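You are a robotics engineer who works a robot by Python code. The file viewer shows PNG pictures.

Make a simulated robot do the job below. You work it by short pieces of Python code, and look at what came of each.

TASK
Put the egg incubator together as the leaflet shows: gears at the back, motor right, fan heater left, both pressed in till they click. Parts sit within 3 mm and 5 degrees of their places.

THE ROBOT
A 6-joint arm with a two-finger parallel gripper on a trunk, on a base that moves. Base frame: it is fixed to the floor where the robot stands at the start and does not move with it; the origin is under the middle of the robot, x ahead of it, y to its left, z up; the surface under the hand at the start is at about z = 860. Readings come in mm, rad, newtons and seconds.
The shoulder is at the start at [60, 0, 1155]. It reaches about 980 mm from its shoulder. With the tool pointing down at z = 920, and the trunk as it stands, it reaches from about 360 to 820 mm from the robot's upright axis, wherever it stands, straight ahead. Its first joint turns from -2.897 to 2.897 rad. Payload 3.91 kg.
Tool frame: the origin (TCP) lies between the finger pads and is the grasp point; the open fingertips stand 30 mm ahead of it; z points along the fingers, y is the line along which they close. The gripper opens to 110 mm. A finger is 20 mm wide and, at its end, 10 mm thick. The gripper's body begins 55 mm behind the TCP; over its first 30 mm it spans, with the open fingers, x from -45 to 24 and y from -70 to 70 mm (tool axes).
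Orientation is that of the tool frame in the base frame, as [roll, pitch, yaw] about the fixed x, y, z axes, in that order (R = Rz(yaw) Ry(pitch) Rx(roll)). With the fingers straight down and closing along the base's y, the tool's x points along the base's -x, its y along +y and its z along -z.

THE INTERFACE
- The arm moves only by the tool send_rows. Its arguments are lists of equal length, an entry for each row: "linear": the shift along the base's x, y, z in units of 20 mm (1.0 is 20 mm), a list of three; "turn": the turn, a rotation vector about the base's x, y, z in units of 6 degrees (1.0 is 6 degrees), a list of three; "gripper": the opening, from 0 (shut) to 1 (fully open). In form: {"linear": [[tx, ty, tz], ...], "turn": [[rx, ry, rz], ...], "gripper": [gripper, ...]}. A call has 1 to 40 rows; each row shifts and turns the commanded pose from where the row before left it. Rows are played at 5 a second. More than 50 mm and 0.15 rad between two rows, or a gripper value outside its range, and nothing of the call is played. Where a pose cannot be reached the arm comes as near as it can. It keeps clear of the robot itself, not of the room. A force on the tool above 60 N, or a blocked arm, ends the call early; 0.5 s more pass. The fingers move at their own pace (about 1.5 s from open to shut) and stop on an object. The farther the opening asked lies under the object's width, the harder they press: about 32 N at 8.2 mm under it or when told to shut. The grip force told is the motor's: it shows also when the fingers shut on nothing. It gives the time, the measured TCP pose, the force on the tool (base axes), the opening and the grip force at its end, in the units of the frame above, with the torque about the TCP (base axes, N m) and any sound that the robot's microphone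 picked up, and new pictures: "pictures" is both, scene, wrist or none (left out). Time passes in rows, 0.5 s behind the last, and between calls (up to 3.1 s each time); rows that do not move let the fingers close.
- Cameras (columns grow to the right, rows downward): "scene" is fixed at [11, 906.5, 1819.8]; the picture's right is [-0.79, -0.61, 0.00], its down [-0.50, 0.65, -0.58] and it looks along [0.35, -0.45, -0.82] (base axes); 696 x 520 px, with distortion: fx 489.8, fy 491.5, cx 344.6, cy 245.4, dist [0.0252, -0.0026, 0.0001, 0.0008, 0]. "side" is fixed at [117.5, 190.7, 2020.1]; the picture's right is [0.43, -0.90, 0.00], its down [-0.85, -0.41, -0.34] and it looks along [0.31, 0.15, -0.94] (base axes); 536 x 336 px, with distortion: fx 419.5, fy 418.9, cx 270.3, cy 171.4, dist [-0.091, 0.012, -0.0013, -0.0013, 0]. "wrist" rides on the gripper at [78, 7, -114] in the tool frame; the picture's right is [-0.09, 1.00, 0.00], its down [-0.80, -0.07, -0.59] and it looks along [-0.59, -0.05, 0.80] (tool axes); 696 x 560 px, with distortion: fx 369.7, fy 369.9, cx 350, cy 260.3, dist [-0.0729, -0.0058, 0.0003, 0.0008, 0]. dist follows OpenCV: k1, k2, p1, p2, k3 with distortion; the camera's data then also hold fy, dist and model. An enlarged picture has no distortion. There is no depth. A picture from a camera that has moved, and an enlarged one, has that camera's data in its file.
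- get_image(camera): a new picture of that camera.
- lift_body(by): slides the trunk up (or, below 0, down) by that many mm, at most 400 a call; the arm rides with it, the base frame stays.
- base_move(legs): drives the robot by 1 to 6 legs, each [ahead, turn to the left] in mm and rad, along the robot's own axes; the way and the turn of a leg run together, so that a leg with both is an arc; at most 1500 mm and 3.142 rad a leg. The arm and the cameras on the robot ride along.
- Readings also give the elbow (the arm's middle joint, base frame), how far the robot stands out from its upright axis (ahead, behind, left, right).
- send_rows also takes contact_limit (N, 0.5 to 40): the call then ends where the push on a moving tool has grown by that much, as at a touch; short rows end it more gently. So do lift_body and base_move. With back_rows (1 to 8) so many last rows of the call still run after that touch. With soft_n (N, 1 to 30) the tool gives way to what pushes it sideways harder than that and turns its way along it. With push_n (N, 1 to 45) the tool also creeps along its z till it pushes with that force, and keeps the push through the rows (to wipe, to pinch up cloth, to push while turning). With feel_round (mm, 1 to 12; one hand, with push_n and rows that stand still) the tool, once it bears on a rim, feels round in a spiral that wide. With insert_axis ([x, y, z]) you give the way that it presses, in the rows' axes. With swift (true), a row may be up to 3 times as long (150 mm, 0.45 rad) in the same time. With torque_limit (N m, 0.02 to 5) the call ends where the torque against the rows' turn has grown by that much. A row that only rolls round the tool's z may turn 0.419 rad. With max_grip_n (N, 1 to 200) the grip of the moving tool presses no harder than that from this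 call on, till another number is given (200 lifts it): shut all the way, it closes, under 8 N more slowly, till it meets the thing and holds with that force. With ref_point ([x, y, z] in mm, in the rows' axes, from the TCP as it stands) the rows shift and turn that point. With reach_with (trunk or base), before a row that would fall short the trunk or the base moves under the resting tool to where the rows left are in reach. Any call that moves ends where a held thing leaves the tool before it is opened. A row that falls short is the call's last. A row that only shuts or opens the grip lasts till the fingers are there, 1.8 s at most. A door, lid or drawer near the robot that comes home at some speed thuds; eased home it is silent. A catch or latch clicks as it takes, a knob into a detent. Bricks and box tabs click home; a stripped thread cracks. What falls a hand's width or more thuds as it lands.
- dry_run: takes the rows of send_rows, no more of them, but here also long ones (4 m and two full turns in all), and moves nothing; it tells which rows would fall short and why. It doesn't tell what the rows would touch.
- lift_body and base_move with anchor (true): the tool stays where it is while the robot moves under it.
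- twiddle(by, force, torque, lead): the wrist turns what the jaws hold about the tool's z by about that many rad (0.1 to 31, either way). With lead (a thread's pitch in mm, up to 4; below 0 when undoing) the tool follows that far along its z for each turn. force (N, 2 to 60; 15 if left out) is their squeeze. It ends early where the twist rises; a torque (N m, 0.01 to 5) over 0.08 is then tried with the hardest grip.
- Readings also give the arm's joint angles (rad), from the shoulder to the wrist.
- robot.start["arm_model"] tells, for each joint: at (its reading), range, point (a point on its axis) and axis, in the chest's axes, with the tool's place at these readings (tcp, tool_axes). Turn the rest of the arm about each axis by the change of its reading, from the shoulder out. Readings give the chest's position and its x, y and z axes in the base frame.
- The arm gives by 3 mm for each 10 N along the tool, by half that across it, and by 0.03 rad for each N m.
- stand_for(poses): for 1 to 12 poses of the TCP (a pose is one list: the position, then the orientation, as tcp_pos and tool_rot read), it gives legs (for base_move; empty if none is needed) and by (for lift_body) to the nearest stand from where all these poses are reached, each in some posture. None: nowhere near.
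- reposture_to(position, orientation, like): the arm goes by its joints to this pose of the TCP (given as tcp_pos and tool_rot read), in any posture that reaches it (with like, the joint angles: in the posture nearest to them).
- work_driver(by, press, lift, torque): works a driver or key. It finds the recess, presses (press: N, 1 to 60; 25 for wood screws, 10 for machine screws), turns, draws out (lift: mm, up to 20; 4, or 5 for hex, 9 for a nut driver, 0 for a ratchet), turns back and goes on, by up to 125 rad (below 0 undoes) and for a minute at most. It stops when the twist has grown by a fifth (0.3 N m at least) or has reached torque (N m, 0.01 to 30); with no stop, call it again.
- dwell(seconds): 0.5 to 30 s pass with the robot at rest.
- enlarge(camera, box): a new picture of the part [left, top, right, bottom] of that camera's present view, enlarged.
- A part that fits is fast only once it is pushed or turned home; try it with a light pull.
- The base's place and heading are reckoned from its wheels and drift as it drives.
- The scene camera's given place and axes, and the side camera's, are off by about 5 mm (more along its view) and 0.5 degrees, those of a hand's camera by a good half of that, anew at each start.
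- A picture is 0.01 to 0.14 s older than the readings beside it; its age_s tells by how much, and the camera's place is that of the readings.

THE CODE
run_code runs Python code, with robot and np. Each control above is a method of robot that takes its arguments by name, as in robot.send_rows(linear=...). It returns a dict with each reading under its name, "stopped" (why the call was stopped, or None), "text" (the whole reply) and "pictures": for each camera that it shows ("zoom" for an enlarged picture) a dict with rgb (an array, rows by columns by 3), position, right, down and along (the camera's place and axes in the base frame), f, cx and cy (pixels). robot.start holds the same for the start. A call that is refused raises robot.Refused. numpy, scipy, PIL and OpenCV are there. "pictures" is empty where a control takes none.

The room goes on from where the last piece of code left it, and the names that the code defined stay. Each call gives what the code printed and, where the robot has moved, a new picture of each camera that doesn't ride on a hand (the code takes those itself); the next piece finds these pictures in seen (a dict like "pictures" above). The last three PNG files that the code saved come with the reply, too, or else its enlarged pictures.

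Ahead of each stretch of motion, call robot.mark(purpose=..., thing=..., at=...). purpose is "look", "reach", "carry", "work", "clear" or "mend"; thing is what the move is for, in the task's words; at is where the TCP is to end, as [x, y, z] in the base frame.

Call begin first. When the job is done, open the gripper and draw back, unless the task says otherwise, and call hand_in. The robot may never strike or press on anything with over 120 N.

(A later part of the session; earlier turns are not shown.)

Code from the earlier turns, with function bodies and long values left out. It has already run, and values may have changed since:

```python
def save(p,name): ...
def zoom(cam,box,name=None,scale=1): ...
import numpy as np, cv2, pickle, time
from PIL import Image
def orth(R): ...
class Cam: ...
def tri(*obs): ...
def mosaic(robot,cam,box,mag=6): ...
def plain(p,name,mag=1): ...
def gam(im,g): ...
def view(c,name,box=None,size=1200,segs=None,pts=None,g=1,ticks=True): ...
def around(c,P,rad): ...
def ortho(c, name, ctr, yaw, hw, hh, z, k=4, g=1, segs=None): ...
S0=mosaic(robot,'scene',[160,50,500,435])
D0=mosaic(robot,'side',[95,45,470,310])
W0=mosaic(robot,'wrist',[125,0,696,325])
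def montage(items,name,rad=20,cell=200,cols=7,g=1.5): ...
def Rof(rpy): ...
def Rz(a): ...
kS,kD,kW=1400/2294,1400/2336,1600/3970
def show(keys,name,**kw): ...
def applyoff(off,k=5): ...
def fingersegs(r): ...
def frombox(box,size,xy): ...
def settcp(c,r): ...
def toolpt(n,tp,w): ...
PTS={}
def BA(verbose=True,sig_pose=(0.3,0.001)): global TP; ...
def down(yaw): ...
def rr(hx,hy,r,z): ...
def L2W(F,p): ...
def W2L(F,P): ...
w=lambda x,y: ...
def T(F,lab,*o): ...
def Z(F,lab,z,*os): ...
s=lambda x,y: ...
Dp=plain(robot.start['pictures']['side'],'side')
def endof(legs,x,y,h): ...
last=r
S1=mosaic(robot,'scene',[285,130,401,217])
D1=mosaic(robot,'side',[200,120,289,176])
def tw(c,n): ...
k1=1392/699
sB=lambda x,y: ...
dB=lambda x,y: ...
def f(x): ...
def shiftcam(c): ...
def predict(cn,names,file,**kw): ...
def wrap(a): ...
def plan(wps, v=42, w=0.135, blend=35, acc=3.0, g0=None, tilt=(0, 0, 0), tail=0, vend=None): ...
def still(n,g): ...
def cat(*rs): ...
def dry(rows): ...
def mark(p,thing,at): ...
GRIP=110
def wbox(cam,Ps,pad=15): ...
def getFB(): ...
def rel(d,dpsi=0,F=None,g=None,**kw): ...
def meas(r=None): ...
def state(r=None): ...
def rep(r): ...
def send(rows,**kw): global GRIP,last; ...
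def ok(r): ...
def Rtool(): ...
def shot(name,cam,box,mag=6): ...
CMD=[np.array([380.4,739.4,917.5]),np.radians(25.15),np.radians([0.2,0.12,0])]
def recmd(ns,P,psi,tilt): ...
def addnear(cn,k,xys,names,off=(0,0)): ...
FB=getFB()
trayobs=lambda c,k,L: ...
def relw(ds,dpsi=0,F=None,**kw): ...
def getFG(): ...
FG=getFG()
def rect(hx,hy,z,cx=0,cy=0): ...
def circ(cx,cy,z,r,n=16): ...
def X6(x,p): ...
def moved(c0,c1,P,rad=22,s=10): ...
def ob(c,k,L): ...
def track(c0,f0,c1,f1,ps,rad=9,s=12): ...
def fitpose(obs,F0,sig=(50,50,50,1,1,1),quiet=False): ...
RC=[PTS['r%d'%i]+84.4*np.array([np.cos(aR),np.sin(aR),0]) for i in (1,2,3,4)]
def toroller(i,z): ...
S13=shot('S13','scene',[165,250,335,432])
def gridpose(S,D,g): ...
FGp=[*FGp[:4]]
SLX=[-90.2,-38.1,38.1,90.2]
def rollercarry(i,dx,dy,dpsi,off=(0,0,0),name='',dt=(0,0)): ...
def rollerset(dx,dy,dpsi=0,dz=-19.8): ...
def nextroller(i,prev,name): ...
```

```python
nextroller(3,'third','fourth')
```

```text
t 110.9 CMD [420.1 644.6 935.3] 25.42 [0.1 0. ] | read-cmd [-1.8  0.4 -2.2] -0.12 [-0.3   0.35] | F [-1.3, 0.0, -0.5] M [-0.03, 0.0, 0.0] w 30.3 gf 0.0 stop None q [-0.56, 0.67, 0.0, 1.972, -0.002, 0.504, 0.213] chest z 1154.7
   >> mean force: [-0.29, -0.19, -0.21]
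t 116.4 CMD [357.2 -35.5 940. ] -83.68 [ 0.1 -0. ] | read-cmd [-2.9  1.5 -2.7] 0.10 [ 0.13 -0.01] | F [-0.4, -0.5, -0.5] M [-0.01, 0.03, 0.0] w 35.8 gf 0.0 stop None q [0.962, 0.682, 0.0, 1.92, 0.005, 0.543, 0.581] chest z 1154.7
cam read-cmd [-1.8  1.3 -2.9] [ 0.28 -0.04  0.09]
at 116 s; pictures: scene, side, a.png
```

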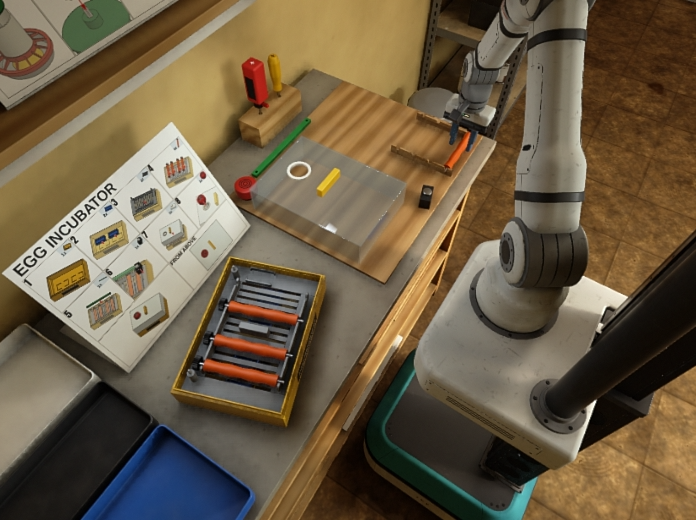

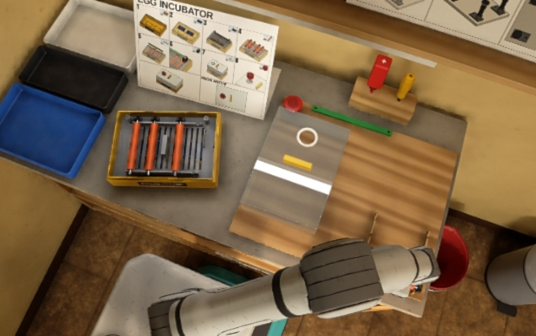

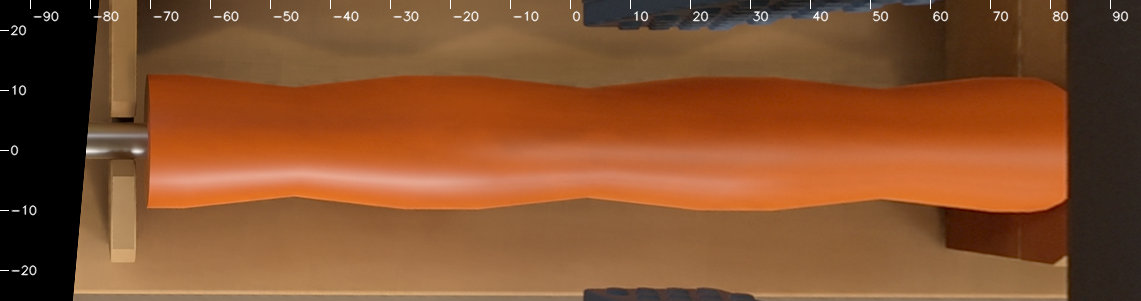

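```python
CMD[0]+=[-1,0.4,-1.3]
rollercarry(3,2.0,1.2,-0.25,(0.3,-0.8,0),'fourth')
```

```text
t 118.2 CMD [357.6 -36.9 906. ] -83.93 [ 0.1 -0. ] | read-cmd [ 0.2  2.6 -0.7] -0.05 [0.3  0.08] | F [-0.2, -0.5, 0.7] M [-0.02, 0.03, 0.0] w 20.1 gf 32.3 stop None q [0.96, 0.754, 0.0, 1.906, 0.007, 0.487, 0.59] chest z 1154.7
   >> mean force: [-0.11, 0.28, -0.04]
t 123.4 CMD [441.1 598.7 955.5] 25.42 [0.1 0. ] | read-cmd [-0.7 -1.  -0.5] 0.11 [0.14 0.11] | F [0.3, -0.6, -0.3] M [-0.03, -0.01, 0.0] w 20.0 gf 31.5 stop None q [-0.452, 0.611, 0.0, 2.005, 0.007, 0.525, 0.093] chest z 1154.7
cam read-cmd [-0.2 -1.1 -0.7] [ 0.15  0.27 -0.16]
at 123 s; pictures: scene, side, a.png, c.png
```

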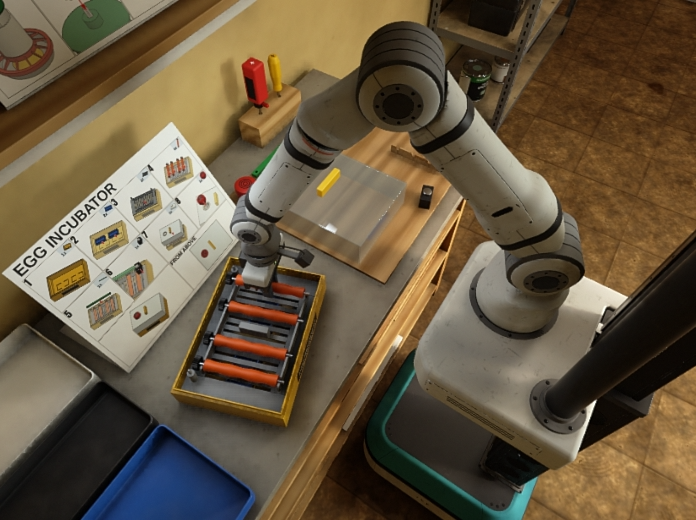

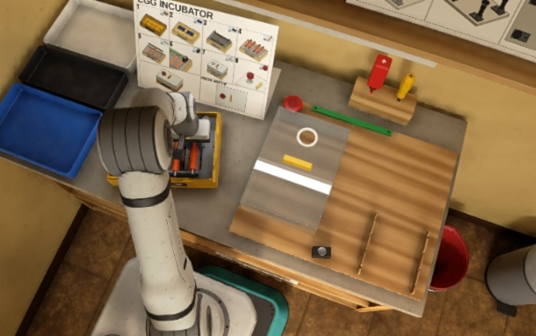

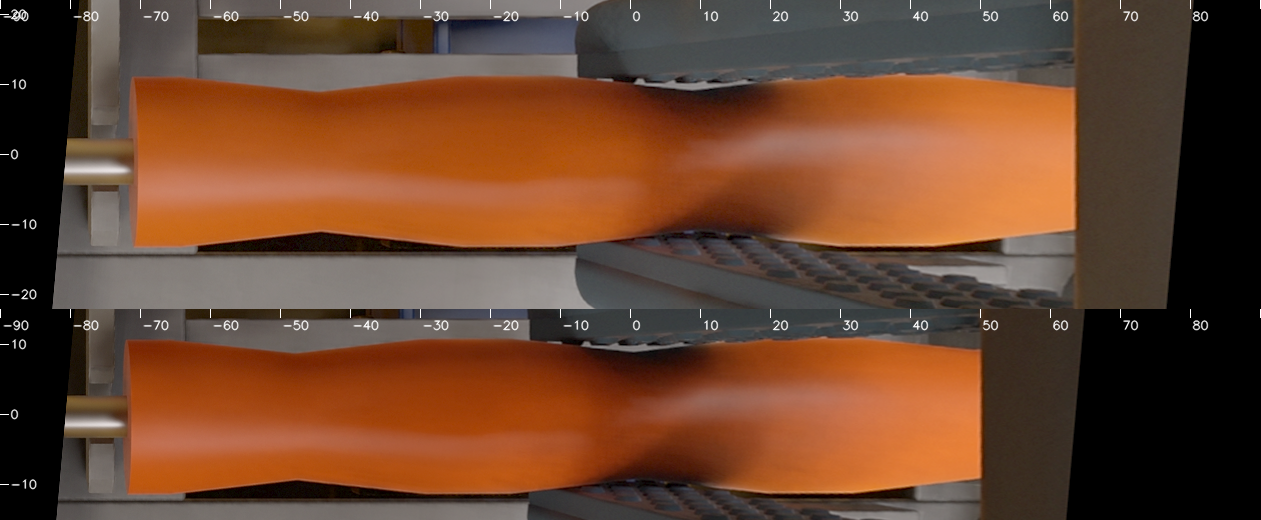

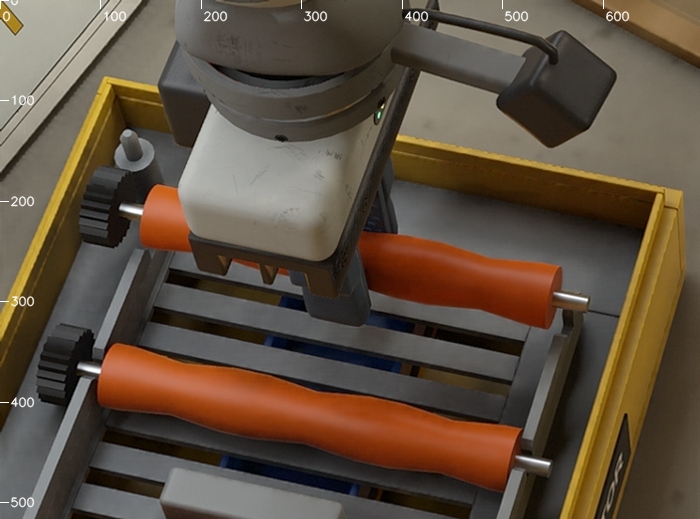

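```python
rollerset(-0.7,0.5,-0.1,-17.3)
```

```text
t 125.2 CMD [441.3 599.6 938.2] 25.32 [0.1 0. ] | read-cmd [ 0.9 -0.7  2.1] 0.10 [0.03 0.06] | F [-0.3, 0.4, 2.8] M [-0.07, -0.05, -0.04] w 20.0 gf 32.0 stop None q [-0.454, 0.648, 0.0, 2.0, 0.003, 0.496, 0.098] chest z 1154.7
   >> mean force: [-0.77, -0.51, 2.52]
cam read-cmd [ 0.3 -0.7  0.3] [ 0.03  0.12 -0.03]
at 125 s; pictures: scene, side, a.png, c.png
```

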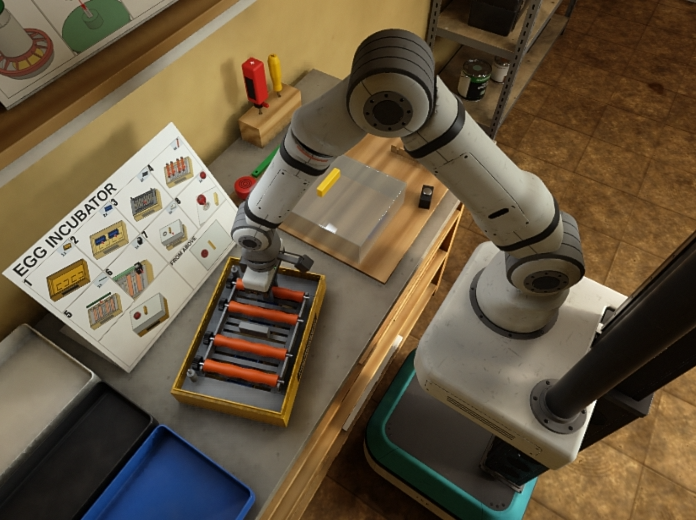

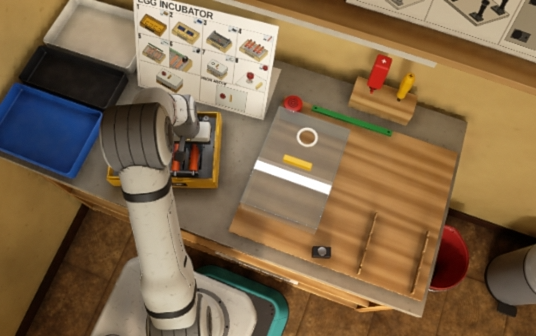

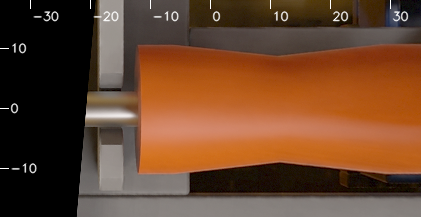

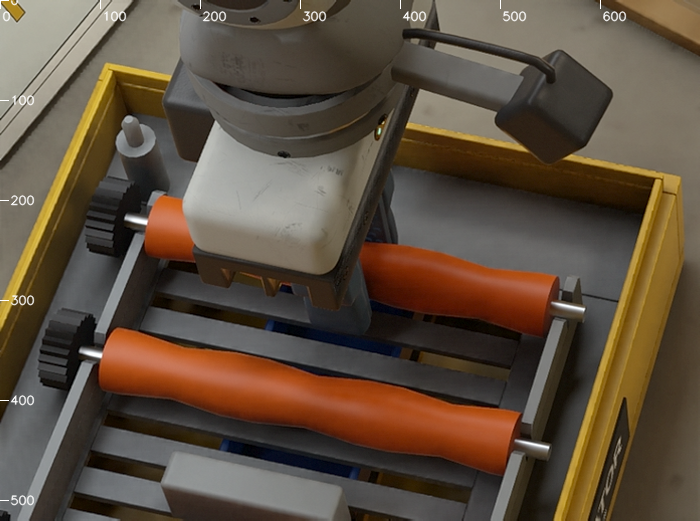

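```python
b1=[440,0,940,620];b2=[1500,30,2050,600]
view(S0,'a.png',b1,size=930,g=1.3);view(D0,'b.png',b2,size=855,g=1.3);print(PTS['H1'],PTS['H2'],PTS['xr'],PTS['F'])
```

```text
[732.104 349.351 878.413] [758.769 118.621 878.443] [ 832.457  218.231 1084.927] [702.514 413.265 908.339]
at 125 s; pictures: a.png, b.png
```

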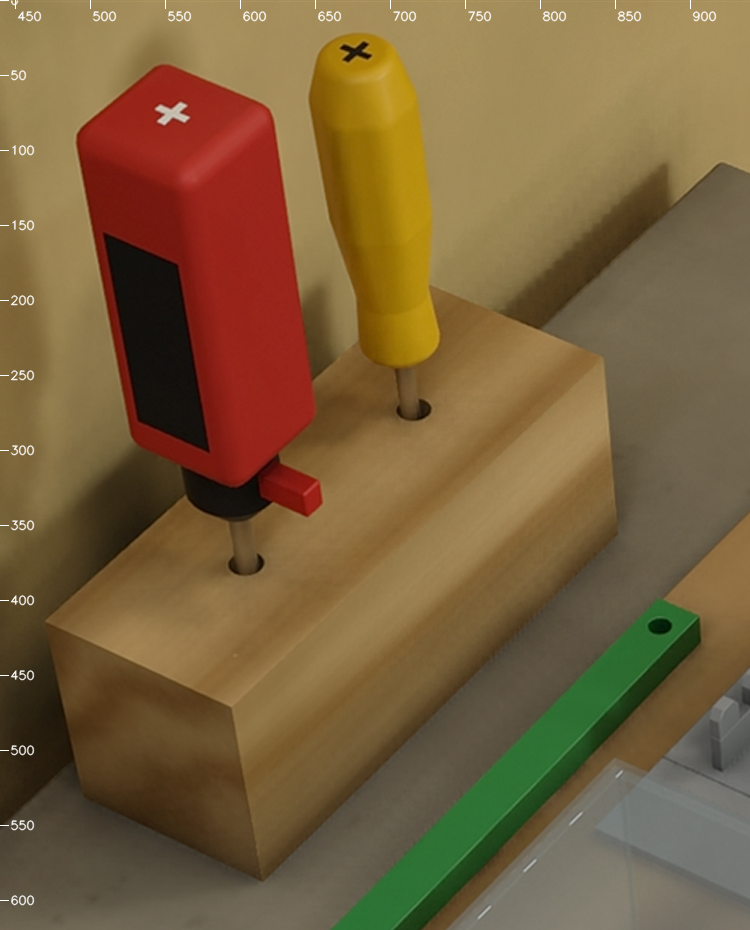

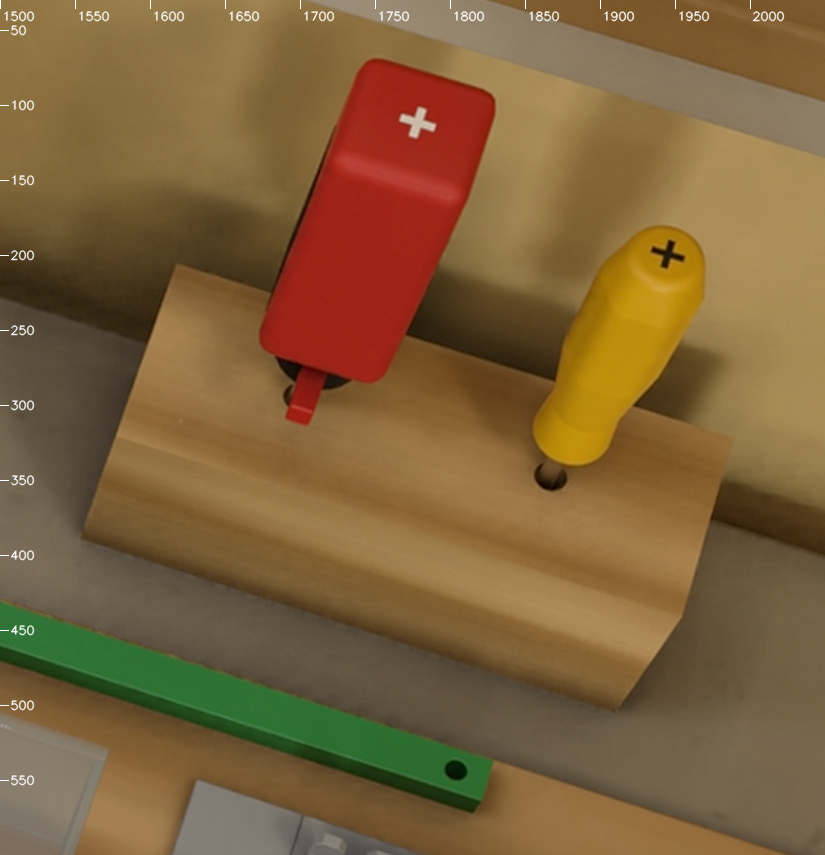

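```python
v=PTS['H1']-PTS['H2'];FRa=[*((PTS['H1']+PTS['H2'])/2)[:2],0,np.arctan2(v[1],v[0])];print(FRa,np.degrees(FRa[3]),np.linalg.norm(v))
s=lambda x,y:(S0,frombox(b1,930,(x,y))); d=lambda x,y:(D0,frombox(b2,855,(x,y)))
T(FRa,'bar',s(312,487),d(300,406));T(FRa,'block',s(232,708),d(118,436));T(FRa,'block',s(603,358),d(683,616));T(FRa,'driver top corner',s(190,185),d(333,158))
print('xr',W2L(FRa,PTS['xr']),'xy',W2L(FRa,PTS['xy']),'fan',W2L(FRa,PTS['F']),'lf',W2L(FRa,PTS['lf']))
s=lambda x,y:(S0,frombox([400,380,1700,1320],1560,(x,y))); d=lambda x,y:(D0,frombox([820,300,1880,1360],1590,(x,y)))
Lc=np.array([T(FRa,'lid',s(162,540),d(484,130)),T(FRa,'lid',s(541,151),d(1129,345)),T(FRa,'lid',s(1300,492),d(823,1246)),T(FRa,'lid',s(961,950),d(128,994))])
if not hasattr(Dp,'sh'): shiftcam(Dp);Dp.sh=1
LT=T(FRa,'leaflet top right',(S0,np.array((45,261))/kS),(Dp,(274.5,24.5)));print(LT,W2L(FB,LT),W2L(FB,PTS['lf']),W2L(FB,D0.onz(np.array((172,158))/kD,863)))
# gripper body's width from the first pictures
P,R,_=S1.tcp
for lab,xy in (('body corner',(573,617)),):
    o,dd=S1.ray(np.array(xy)/k1);o=R.T@(o-P);dd=R.T@dd;print(lab,o+dd*(-55-o[2])/dd[2])
P,R,_=D1.tcp;o,dd=D1.ray(np.array((606,542))*546/1072);o=R.T@(o-P);dd=R.T@dd;print(o+dd*(-55-o[2])/dd[2])
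```

```text
[np.float64(745.436291065274), np.float64(233.98623148974167), 0, np.float64(1.6858538811046173)] 96.59231226304425 232.26552858788372
bar [-25.3 -54.4 972.2] [0.33, 0.33]
block [ 25.5 -52.3 927.4] [0.06, 0.06]
block [-164.6  -51.2  927.7] [0.12, 0.12]
driver top corner [  -6.2  -65.1 1082.3] [1.08, 1.08]
xr [ -25.642  -84.636 1084.927] xy [-108.955  -88.531 1054.813] fan [183.021  22.056 908.339] lf [255.353  86.345 863.434]
lid [213.1  63.3 940.4] [0.39, 0.39]
lid [ -3.4  65.9 942.6] [0.03, 0.03]
lid [ -1.6 372.2 943. ] [0.16, 0.16]
lid [215.3 370.1 939.9] [0.1, 0.1]
leaflet top right [ 271.7  -52.1 1134.3] [0.27, 0.27]
[ 765.996  509.859 1134.314] [310.559 248.491 276.413] [281.341 112.187   5.534] [-122.764  226.057    5.1  ]
body corner [ 21.754  55.237 -55.   ]
[ 21.718 -54.833 -55.   ]
at 125 s; pictures: none, as the robot has not moved
```

```python
P=state()[0];mark('clear','fourth roller',[P[0],P[1],1020])
ok(send(cat(rel([0,0,1.2],acc=1,g=0),still(1,29))))
P=state()[0];Q=L2W(FRa,[44,0,0]);aRa=np.degrees(FRa[3])-180
rows=plan([(P[0],P[1],P[2]+30,np.degrees(CMD[1]),29),(P[0],P[1],1025),(620,370,1025),(Q[0],Q[1],1020,aRa,36),(Q[0],Q[1],925)],blend=[0,28,100,40],tilt=np.radians([0,0,0]),v=38);dry(rows)
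mark('reach','green rail',[Q[0],Q[1],899.5]);ok(send(rows))
W=shot('Wr','wrist',[232,0,464,325],mag=3);ortho(W,'a.png',CMD[0],CMD[1],95,25,878.4,k=7,g=1.5)
S14=shot('S14','scene',[165,250,335,432]);D14=shot('D14','side',[100,100,230,195])
def rollsegs(): return [((x,-5.2-84.4,18.9),(x,-5.2+93,18.9)) for x in SLX]+[((x-11,-5.2+sg*72.2,18.9),(x+11,-5.2+sg*72.2,18.9)) for x in SLX for sg in (-1,1)]
view(S14,'b.png',size=1000,g=1.3,segs=X6(FGp,rollsegs()));view(D14,'c.png',size=1100,g=1.3,segs=X6(FGp,rollsegs()));
```

```text
t 125.9 CMD [441.3 599.6 939.4] 25.32 [0.1 0. ] | read-cmd [ 1.  -0.7  1.1] 0.10 [0.03 0.06] | F [0.0, 0.0, 1.3] M [-0.03, -0.01, 0.02] w 29.1 gf 0.0 stop None q [-0.454, 0.646, 0.0, 2.0, 0.002, 0.496, 0.099] chest z 1154.7
22 rows: every row is in reach
t 130.8 CMD [740.4 277.7 925. ] -83.41 [ 0. -0.] | read-cmd [-0.5 -0.2 -0.3] -0.05 [ 0.35 -0.05] | F [0.0, 0.0, -0.4] M [0.0, 0.01, 0.0] w 35.2 gf 0.1 stop None q [0.194, 1.131, 0.0, 0.991, 0.007, 1.021, 1.349] chest z 1154.7
cam read-cmd [-0.6  0.6 -1.4] [ 0.44  0.05 -0.06]
at 131 s; pictures: scene, side, a.png, b.png, c.png
```

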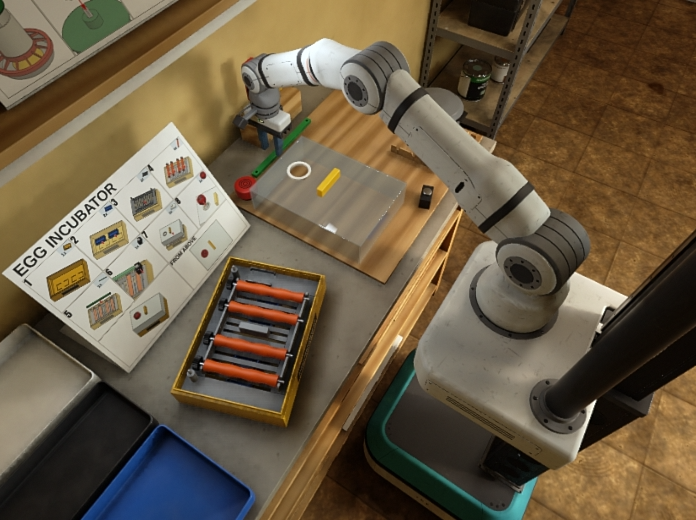

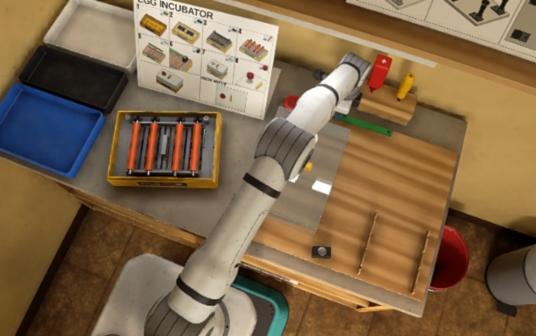

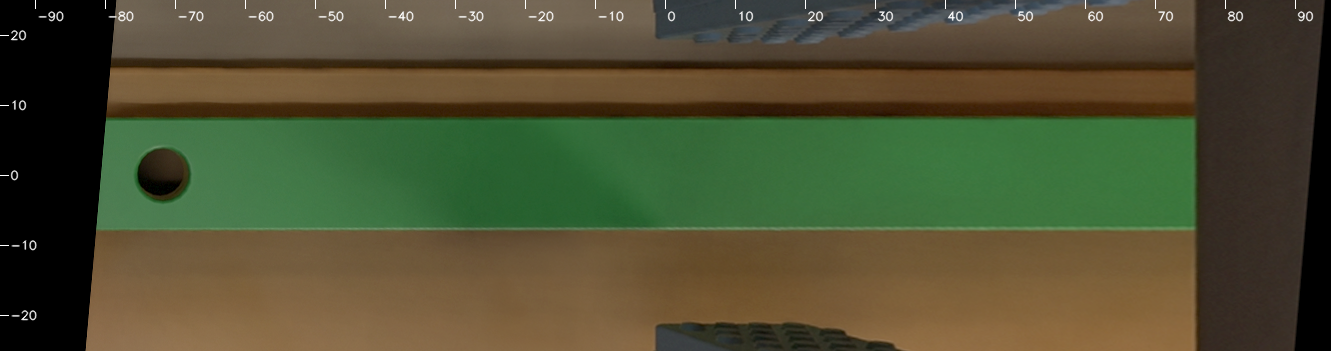

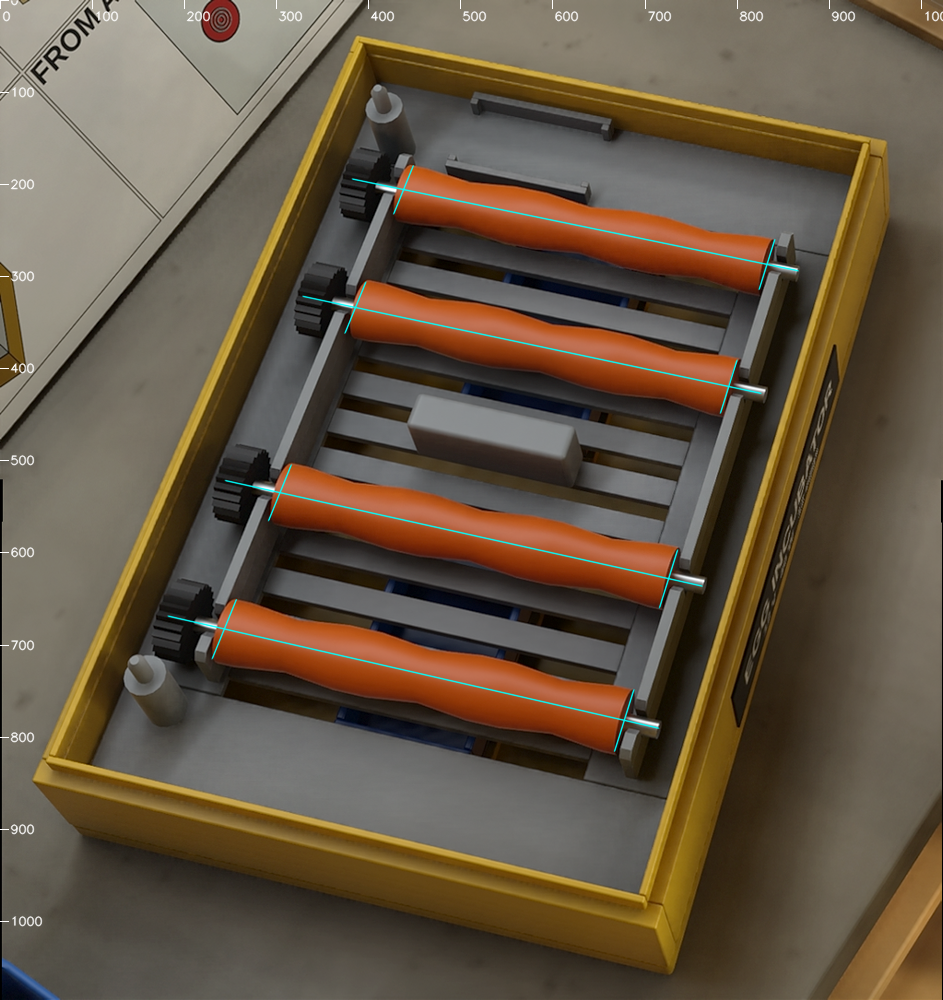

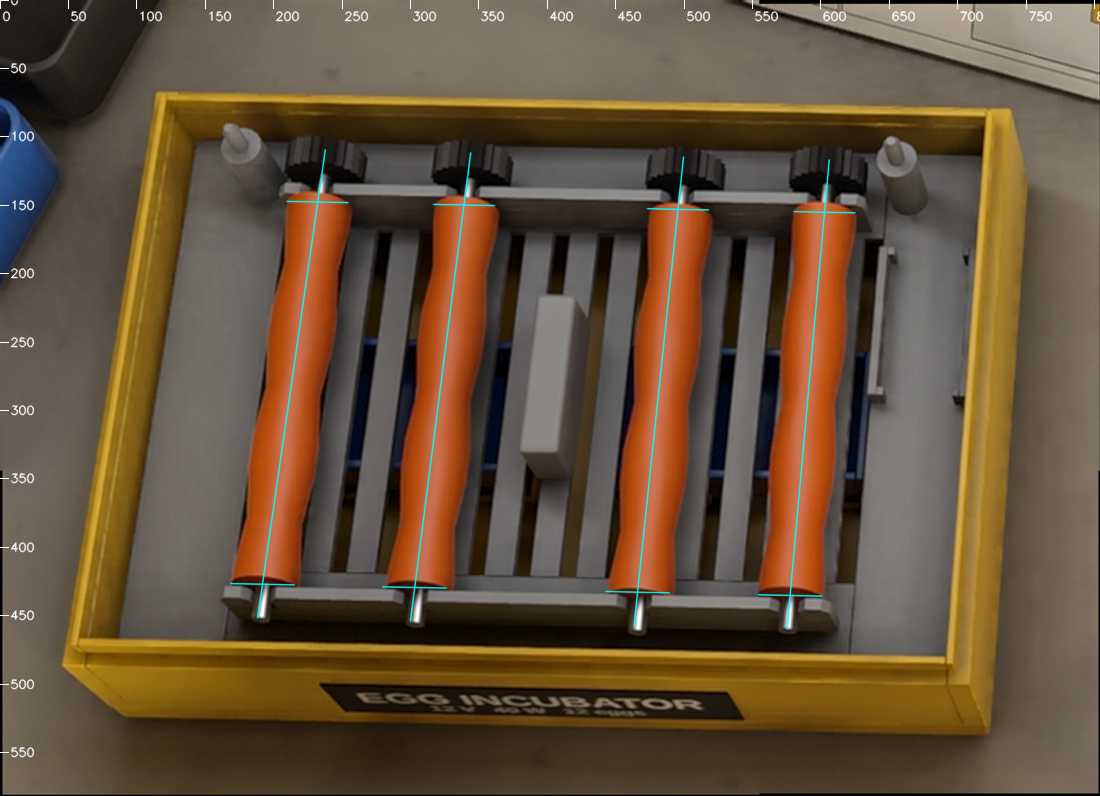

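```python
P,psi,t=state();a=np.degrees(psi)+0.08
ok(send(cat(plan([(P[0],P[1],900,a,GRIP)],v=15,acc=2,tilt=np.radians([-0.25,0,0])),still(1,GRIP),still(1,0))))
assert 13<last['gripper_width']<17
P=state()[0];Q=L2W(FGp,[-44.2,82,0])
rows=plan([(P[0],P[1],960,a),(P[0],P[1],1025),(585,400,1025),(Q[0],Q[1],1020,np.degrees(FGp[3])),(Q[0],Q[1],982)],blend=[0,30,90,25],tilt=np.radians([0,0,0]),v=36);dry(rows)
mark('carry','green rail',[Q[0],Q[1],963.5]);ok(send(rows))
def raillook(zb):
    global S15,D15,W15
    W15=shot('W15','wrist',[116,0,580,325],mag=3);a=ortho(W15,None,CMD[0],CMD[1],90,25,FGp[2]+45.4,k=7,g=1.8);b=ortho(W15,None,CMD[0],CMD[1],90,12,CMD[0][2]-21,k=7,g=1.5);Image.fromarray(np.vstack([a,b])).save('a.png')
    S15=shot('S15','scene',[165,250,281,400]);D15=shot('D15','side',[100,90,230,146])
    ims=[view(c,None,around(c,L2W(FGp,[x,82,45]),25),size=400,g=1.6,ticks=False,pts=L2W(FGp,[[x,82,45.4],[x,82,zb+12.3]]))[:398,:398] for c in (S15,D15) for x in (-116.2,116.2)]
    Image.fromarray(np.hstack(ims)).save('b.png')
raillook(50.2)
```

```text
t 132.6 CMD [740.4 277.7 900. ] -83.33 [-0.25 -0.  ] | read-cmd [-0.6  1.5  0.3] -0.24 [0.01 0.12] | F [0.4, 0.1, 0.5] M [-0.04, 0.02, -0.02] w 14.8 gf 32.0 stop None q [0.19, 1.175, 0.0, 0.974, -0.005, 0.997, 1.36] chest z 1154.7
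   >> mean force: [0.34, -0.03, 0.45]
23 rows: every row is in reach
t 137.7 CMD [462.8 758.1 982. ] -64.60 [-0. -0.] | read-cmd [ 0.4  2.  -2. ] 0.11 [-0.11  0.24] | F [-0.1, 0.0, -0.3] M [0.01, 0.04, 0.01] w 14.8 gf 31.9 stop None q [-0.665, 0.768, 0.0, 1.576, 0.002, 0.801, 1.881] chest z 1154.7
cam read-cmd [ 1.7  1.2 -1.6] [-0.03  0.02  0.04]
at 138 s; pictures: scene, side, a.png, b.png
```

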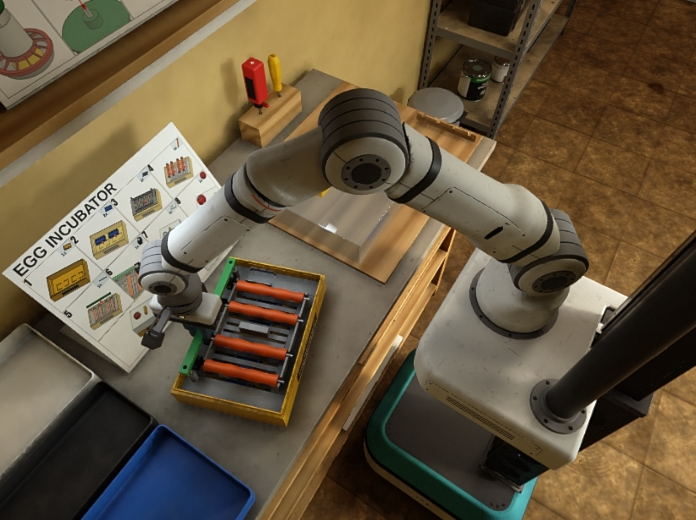

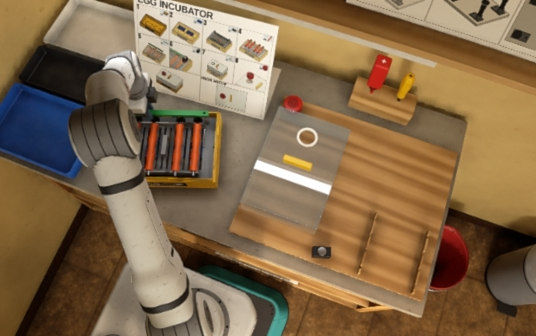

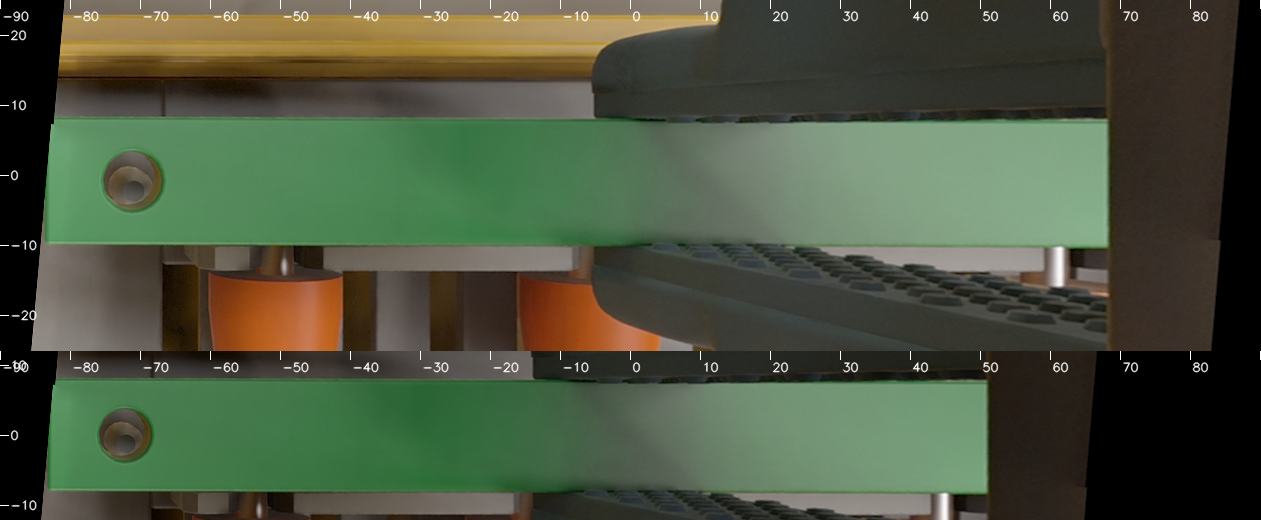

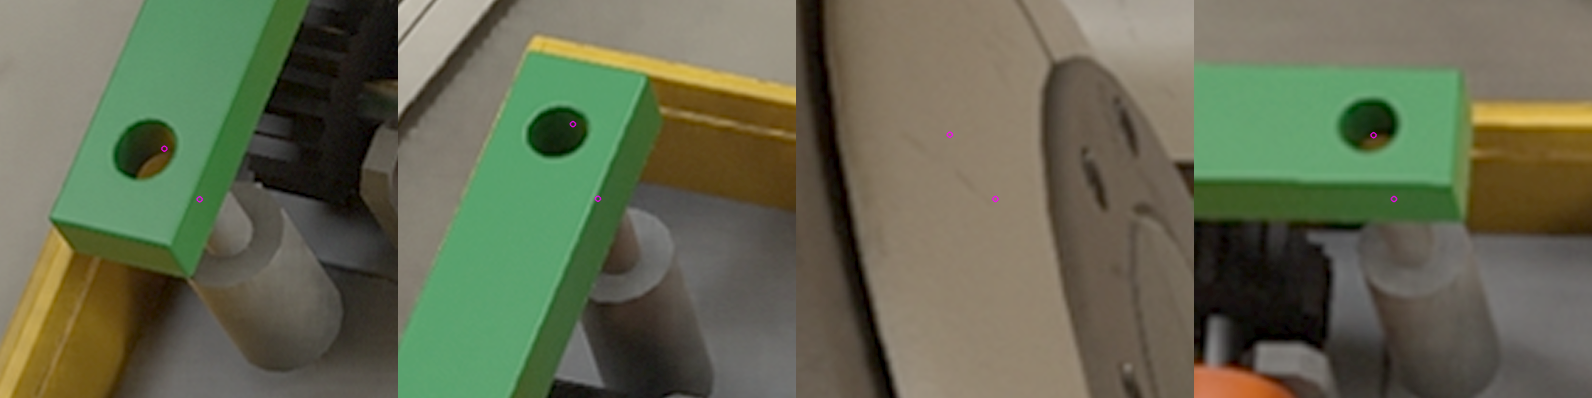

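```python
bb=lambda c,x:around(c,L2W(FGp,[x,82,45]),25)
Pr=T(FGp,'right hole',(S15,frombox(bb(S15,116.2),400,(557.5-398,131))),(D15,frombox(bb(D15,116.2),400,(1368-1194,125))))
for z in (60,61,62): print(z,W2L(FGp,S15.onz(frombox(bb(S15,-116.2),400,(145.5,149)),FGp[2]+z)))
T(FGp,'post R',(S14,np.array((379,90))*1.085),(D14,np.array((891,142))*804/1100));T(FGp,'post L',(S14,np.array((136,661))*1.085),(D14,np.array((229,128))*804/1100))
```

```text
right hole [115.3  83.8  61.6] [0.01, 0.01]
60 [-116.053   85.178   60.   ]
61 [-116.354   84.77    61.   ]
62 [-116.656   84.362   62.   ]
post R [116.6  81.9  44.2] [0.27, 0.27]
post L [-115.4   82.1   44.4] [0.27, 0.27]
at 138 s; pictures: none, as the robot has not moved
```

```python
send(cat(relw([[1.2,-2.2,-2],[1.2,-2.2,-18.3]],0.1,v=3,blend=1),still(3,0)),contact_limit=6)
raillook(31.4)
```

```text
t 140.0 CMD [461.4 756.1 963.7] -64.50 [-0. -0.] | read-cmd [ 0.2  1.1 -0.8] 0.07 [-0.06  0.13] | F [2.9, 0.9, -0.1] M [0.0, -0.03, 0.02] w 14.8 gf 32.4 stop None q [-0.665, 0.789, 0.0, 1.595, 0.0, 0.759, 1.88] chest z 1154.7
   >> mean force: [2.22, 0.69, 0.05]
cam read-cmd [ 0.7  1.1 -1.6] [-0.02  0.03  0.1 ]
at 140 s; pictures: scene, side, a.png, b.png
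```

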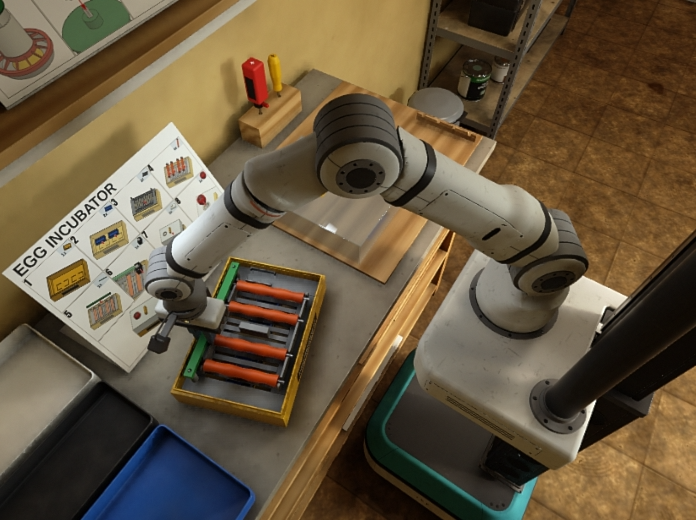

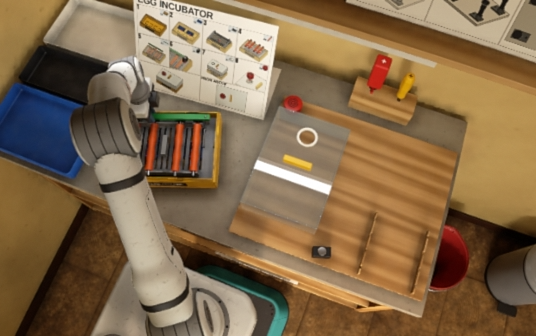

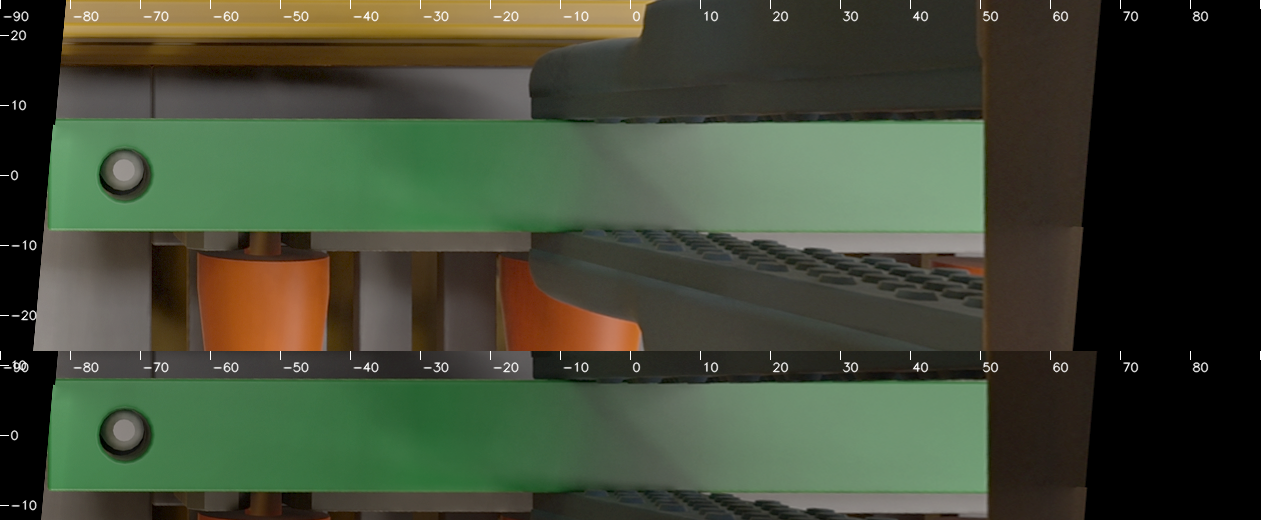

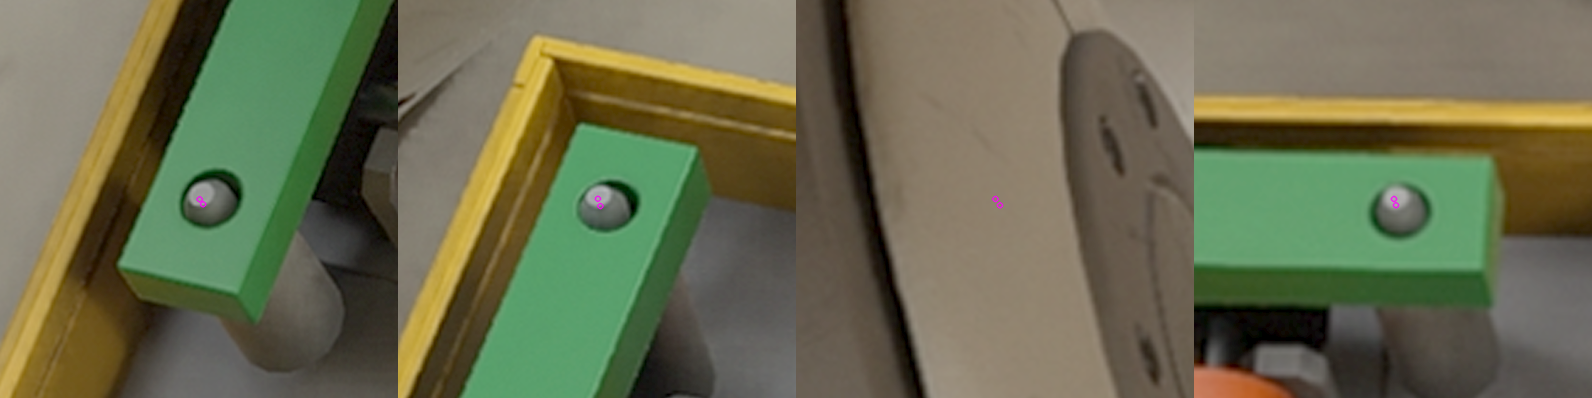

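```python
zt=PTS['cap'][2]-4.2
Mc=np.array([S0.onz(s(*xy)[1],zt) for xy in ((1413,505),(1492,518),(1472,620),(1392,606))]);Md=np.array([D0.onz(d(*xy)[1],zt) for xy in ((954,1407),(952,1497),(785,1491),(787,1399))])
for M in (Mc,Md): v=M[2]+M[3]-M[0]-M[1];print(M.mean(0),np.degrees(np.arctan2(v[1],v[0])))
aM=np.degrees(np.arctan2(v[1],v[0]))-90;Q=PTS['cap'];print(Q)
P=state()[0];mark('clear','green rail',[P[0],P[1],1020])
ok(send(still(1,27)))
rows=plan([(P[0],P[1],P[2]+20,np.degrees(CMD[1]),27),(P[0],P[1],1025),(Q[0],Q[1],1020,aM,66),(Q[0],Q[1],948)],blend=[0,20,35],tilt=np.radians([0,0,0]));dry(rows)
mark('reach','motor',[Q[0],Q[1],910]);ok(send(rows))
W16=shot('W16','wrist',[232,0,464,325],mag=3);ortho(W16,'a.png',CMD[0],CMD[1],45,40,zt,k=9,g=2.2)
S16=shot('S16','scene',[165,250,335,432]);D16=shot('D16','side',[100,100,230,195])
for p in ((112.9,2.9,8.8),(112.9,56.7,8.8),(0,-30,27),(-103,-81,20)): print(p,moved(S14,S16,L2W(FGp,p),10,6),moved(D14,D16,L2W(FGp,p),10,6),moved(S13,S16,L2W(FGp,p),6,6))
ortho(W0,'b.png',L2W(FG,[126.3,30,0]),FG[3],25,35,FG[2]+8.8,k=10,g=1.5);view(S16,'c.png',around(S16,L2W(FGp,[126,30,10]),45),size=700,g=1.6);
```

```text
[336.709 152.631 902.628] 114.21220540113201
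[336.847 152.152 902.628] 114.30467694785803
[336.972 152.003 906.828]
t 140.8 CMD [461.4 756.1 963.7] -64.50 [-0. -0.] | read-cmd [-0.9 -0.3 -0.9] 0.07 [-0.06  0.13] | F [0.0, -0.4, -0.2] M [0.0, -0.01, 0.02] w 26.7 gf 0.0 stop None q [-0.665, 0.787, 0.0, 1.599, 0.0, 0.757, 1.88] chest z 1154.7
   >> mean force: [0.95, 0.16, -0.28]
22 rows: every row is in reach
t 145.7 CMD [337. 152. 948.] 24.30 [0. 0.] | read-cmd [-0.5 -0.1 -1. ] -0.32 [-0.03 -0.01] | F [0.2, 0.5, -0.3] M [-0.04, -0.01, 0.01] w 67.3 gf 0.0 stop None q [0.665, 0.475, 0.0, 2.36, -0.002, 0.307, -0.993] chest z 1154.7
cam read-cmd [-1.6  0.6 -1.5] [ 0.01  0.03 -0.3 ]
(112.9, 2.9, 8.8) (array([-0.05, -0.22]), 0.98) (array([-0.06, -0.18]), 0.99) (array([ 0.71, -0.24]), 0.93)
(112.9, 56.7, 8.8) (array([-0.05, -0.23]), 0.95) (array([-0.11, -0.19]), 0.97) (array([ 0.69, -0.27]), 0.87)
(0, -30, 27) (array([-0.07, -0.25]), 1.0) (array([-0.1 , -0.18]), 1.0) (array([ 0.59, -0.38]), 1.0)
(-103, -81, 20) (array([-0.05, -0.26]), 0.99) (array([-0.09, -0.22]), 0.97) (array([ 0.56, -1.26]), 0.44)
at 146 s; pictures: scene, side, a.png, b.png, c.png
```

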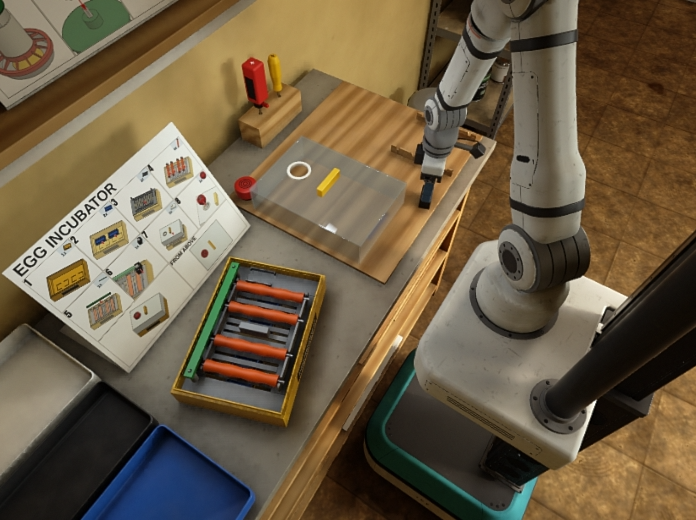

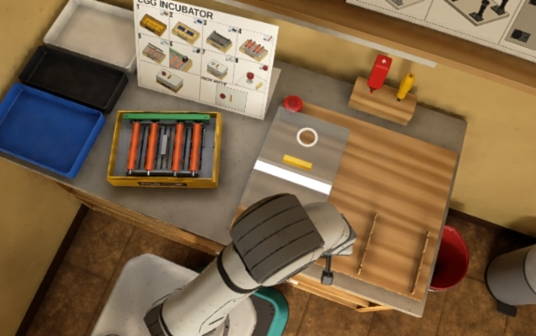

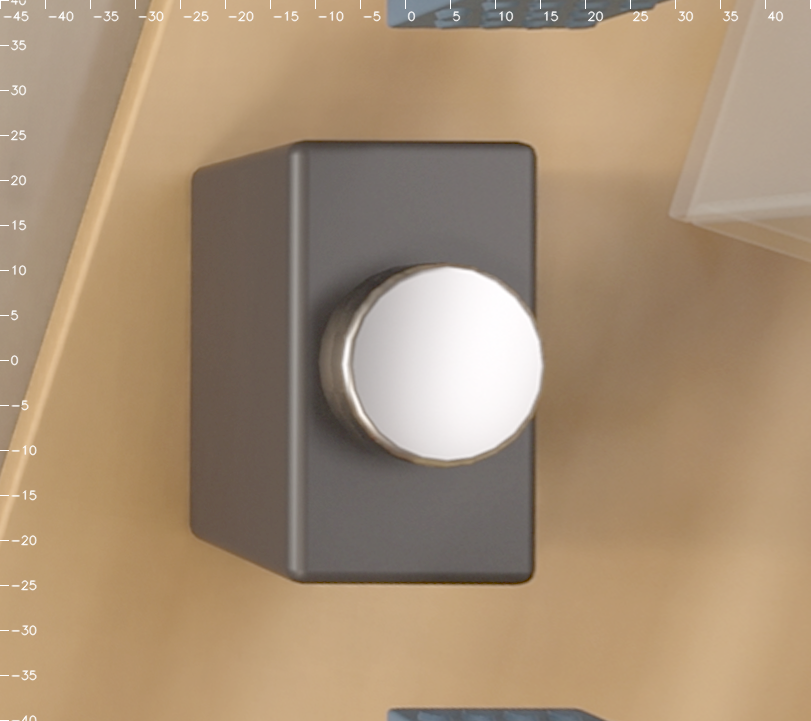

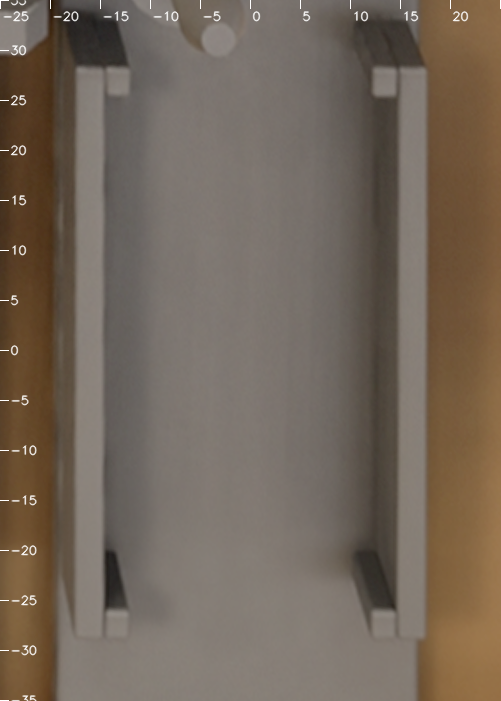

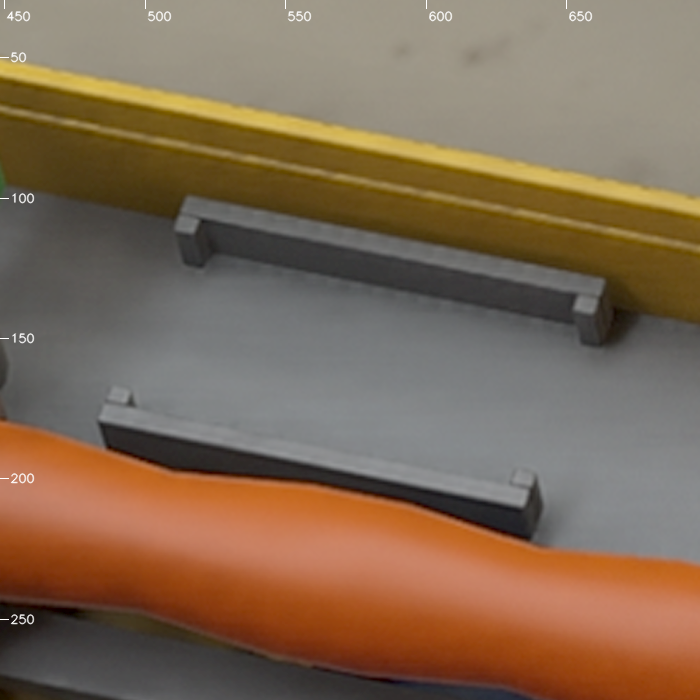

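```python
FGp[:2]=L2W(FGp,[0.65,-0.3,0])[:2]
P,psi,t=state();dd=Rz(psi)@[2.0,-0.3,0];a=np.degrees(psi)-0.2
ok(send(cat(plan([(P[0]+dd[0],P[1]+dd[1],911,a,62)],v=18,acc=2,tilt=t),still(1,62),still(1,0))))
assert 46<last['gripper_width']<51
P=state()[0];Q=L2W(FGp,[126.3-0.3,29.75-0.6,0])
rows=plan([(P[0],P[1],950,a),(P[0],P[1],1025),(Q[0],Q[1],1020,np.degrees(FGp[3])),(Q[0],Q[1],958)],blend=[0,28,25],tilt=np.radians([0.05,-0.1,0]),v=36,acc=4);dry(rows)
mark('carry','motor',[Q[0],Q[1],943]);ok(send(rows))
def motorlook():
    global S17,D17,W17
    W17=shot('W17','wrist',[250,90,424,300],mag=4);ortho(W17,'a.png',CMD[0],CMD[1],45,38,FGp[2]+10,k=10,g=2.2)
    C=L2W(FGp,[126.3,29.75,25]);S17=shot('S17','scene',wbox('scene',[C],3));D17=shot('D17','side',wbox('side',[C],3))
    Image.fromarray(np.hstack([view(c,None,around(c,C,50),size=600,g=1.8,ticks=False)[:598,:598] for c in (S17,D17)])).save('b.png')
motorlook()
```

```text
t 148.0 CMD [338.9 152.6 911. ] 24.10 [0. 0.] | read-cmd [-1.2 -1.2 -1.5] -0.12 [-0.03 -0.01] | F [-0.4, -0.2, 0.2] M [0.02, 0.0, -0.01] w 49.5 gf 32.2 stop None q [0.661, 0.581, 0.0, 2.349, -0.003, 0.211, -0.988] chest z 1154.7
   >> mean force: [0.06, 0.15, 0.39]
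23 rows: every row is in reach
t 153.0 CMD [488.1 581.  958. ] -64.60 [ 0.05 -0.1 ] | read-cmd [-0.1  0.1 -3.5] -0.18 [0.12 0.28] | F [-0.3, 0.4, -0.6] M [-0.02, 0.0, -0.01] w 49.5 gf 31.5 stop None q [-0.375, 0.661, 0.0, 1.89, 0.007, 0.592, 1.59] chest z 1154.7
cam read-cmd [ 0.4  0.8 -1.1] [ 0.17  0.3  -0.25]
at 153 s; pictures: scene, side, a.png, b.png
```

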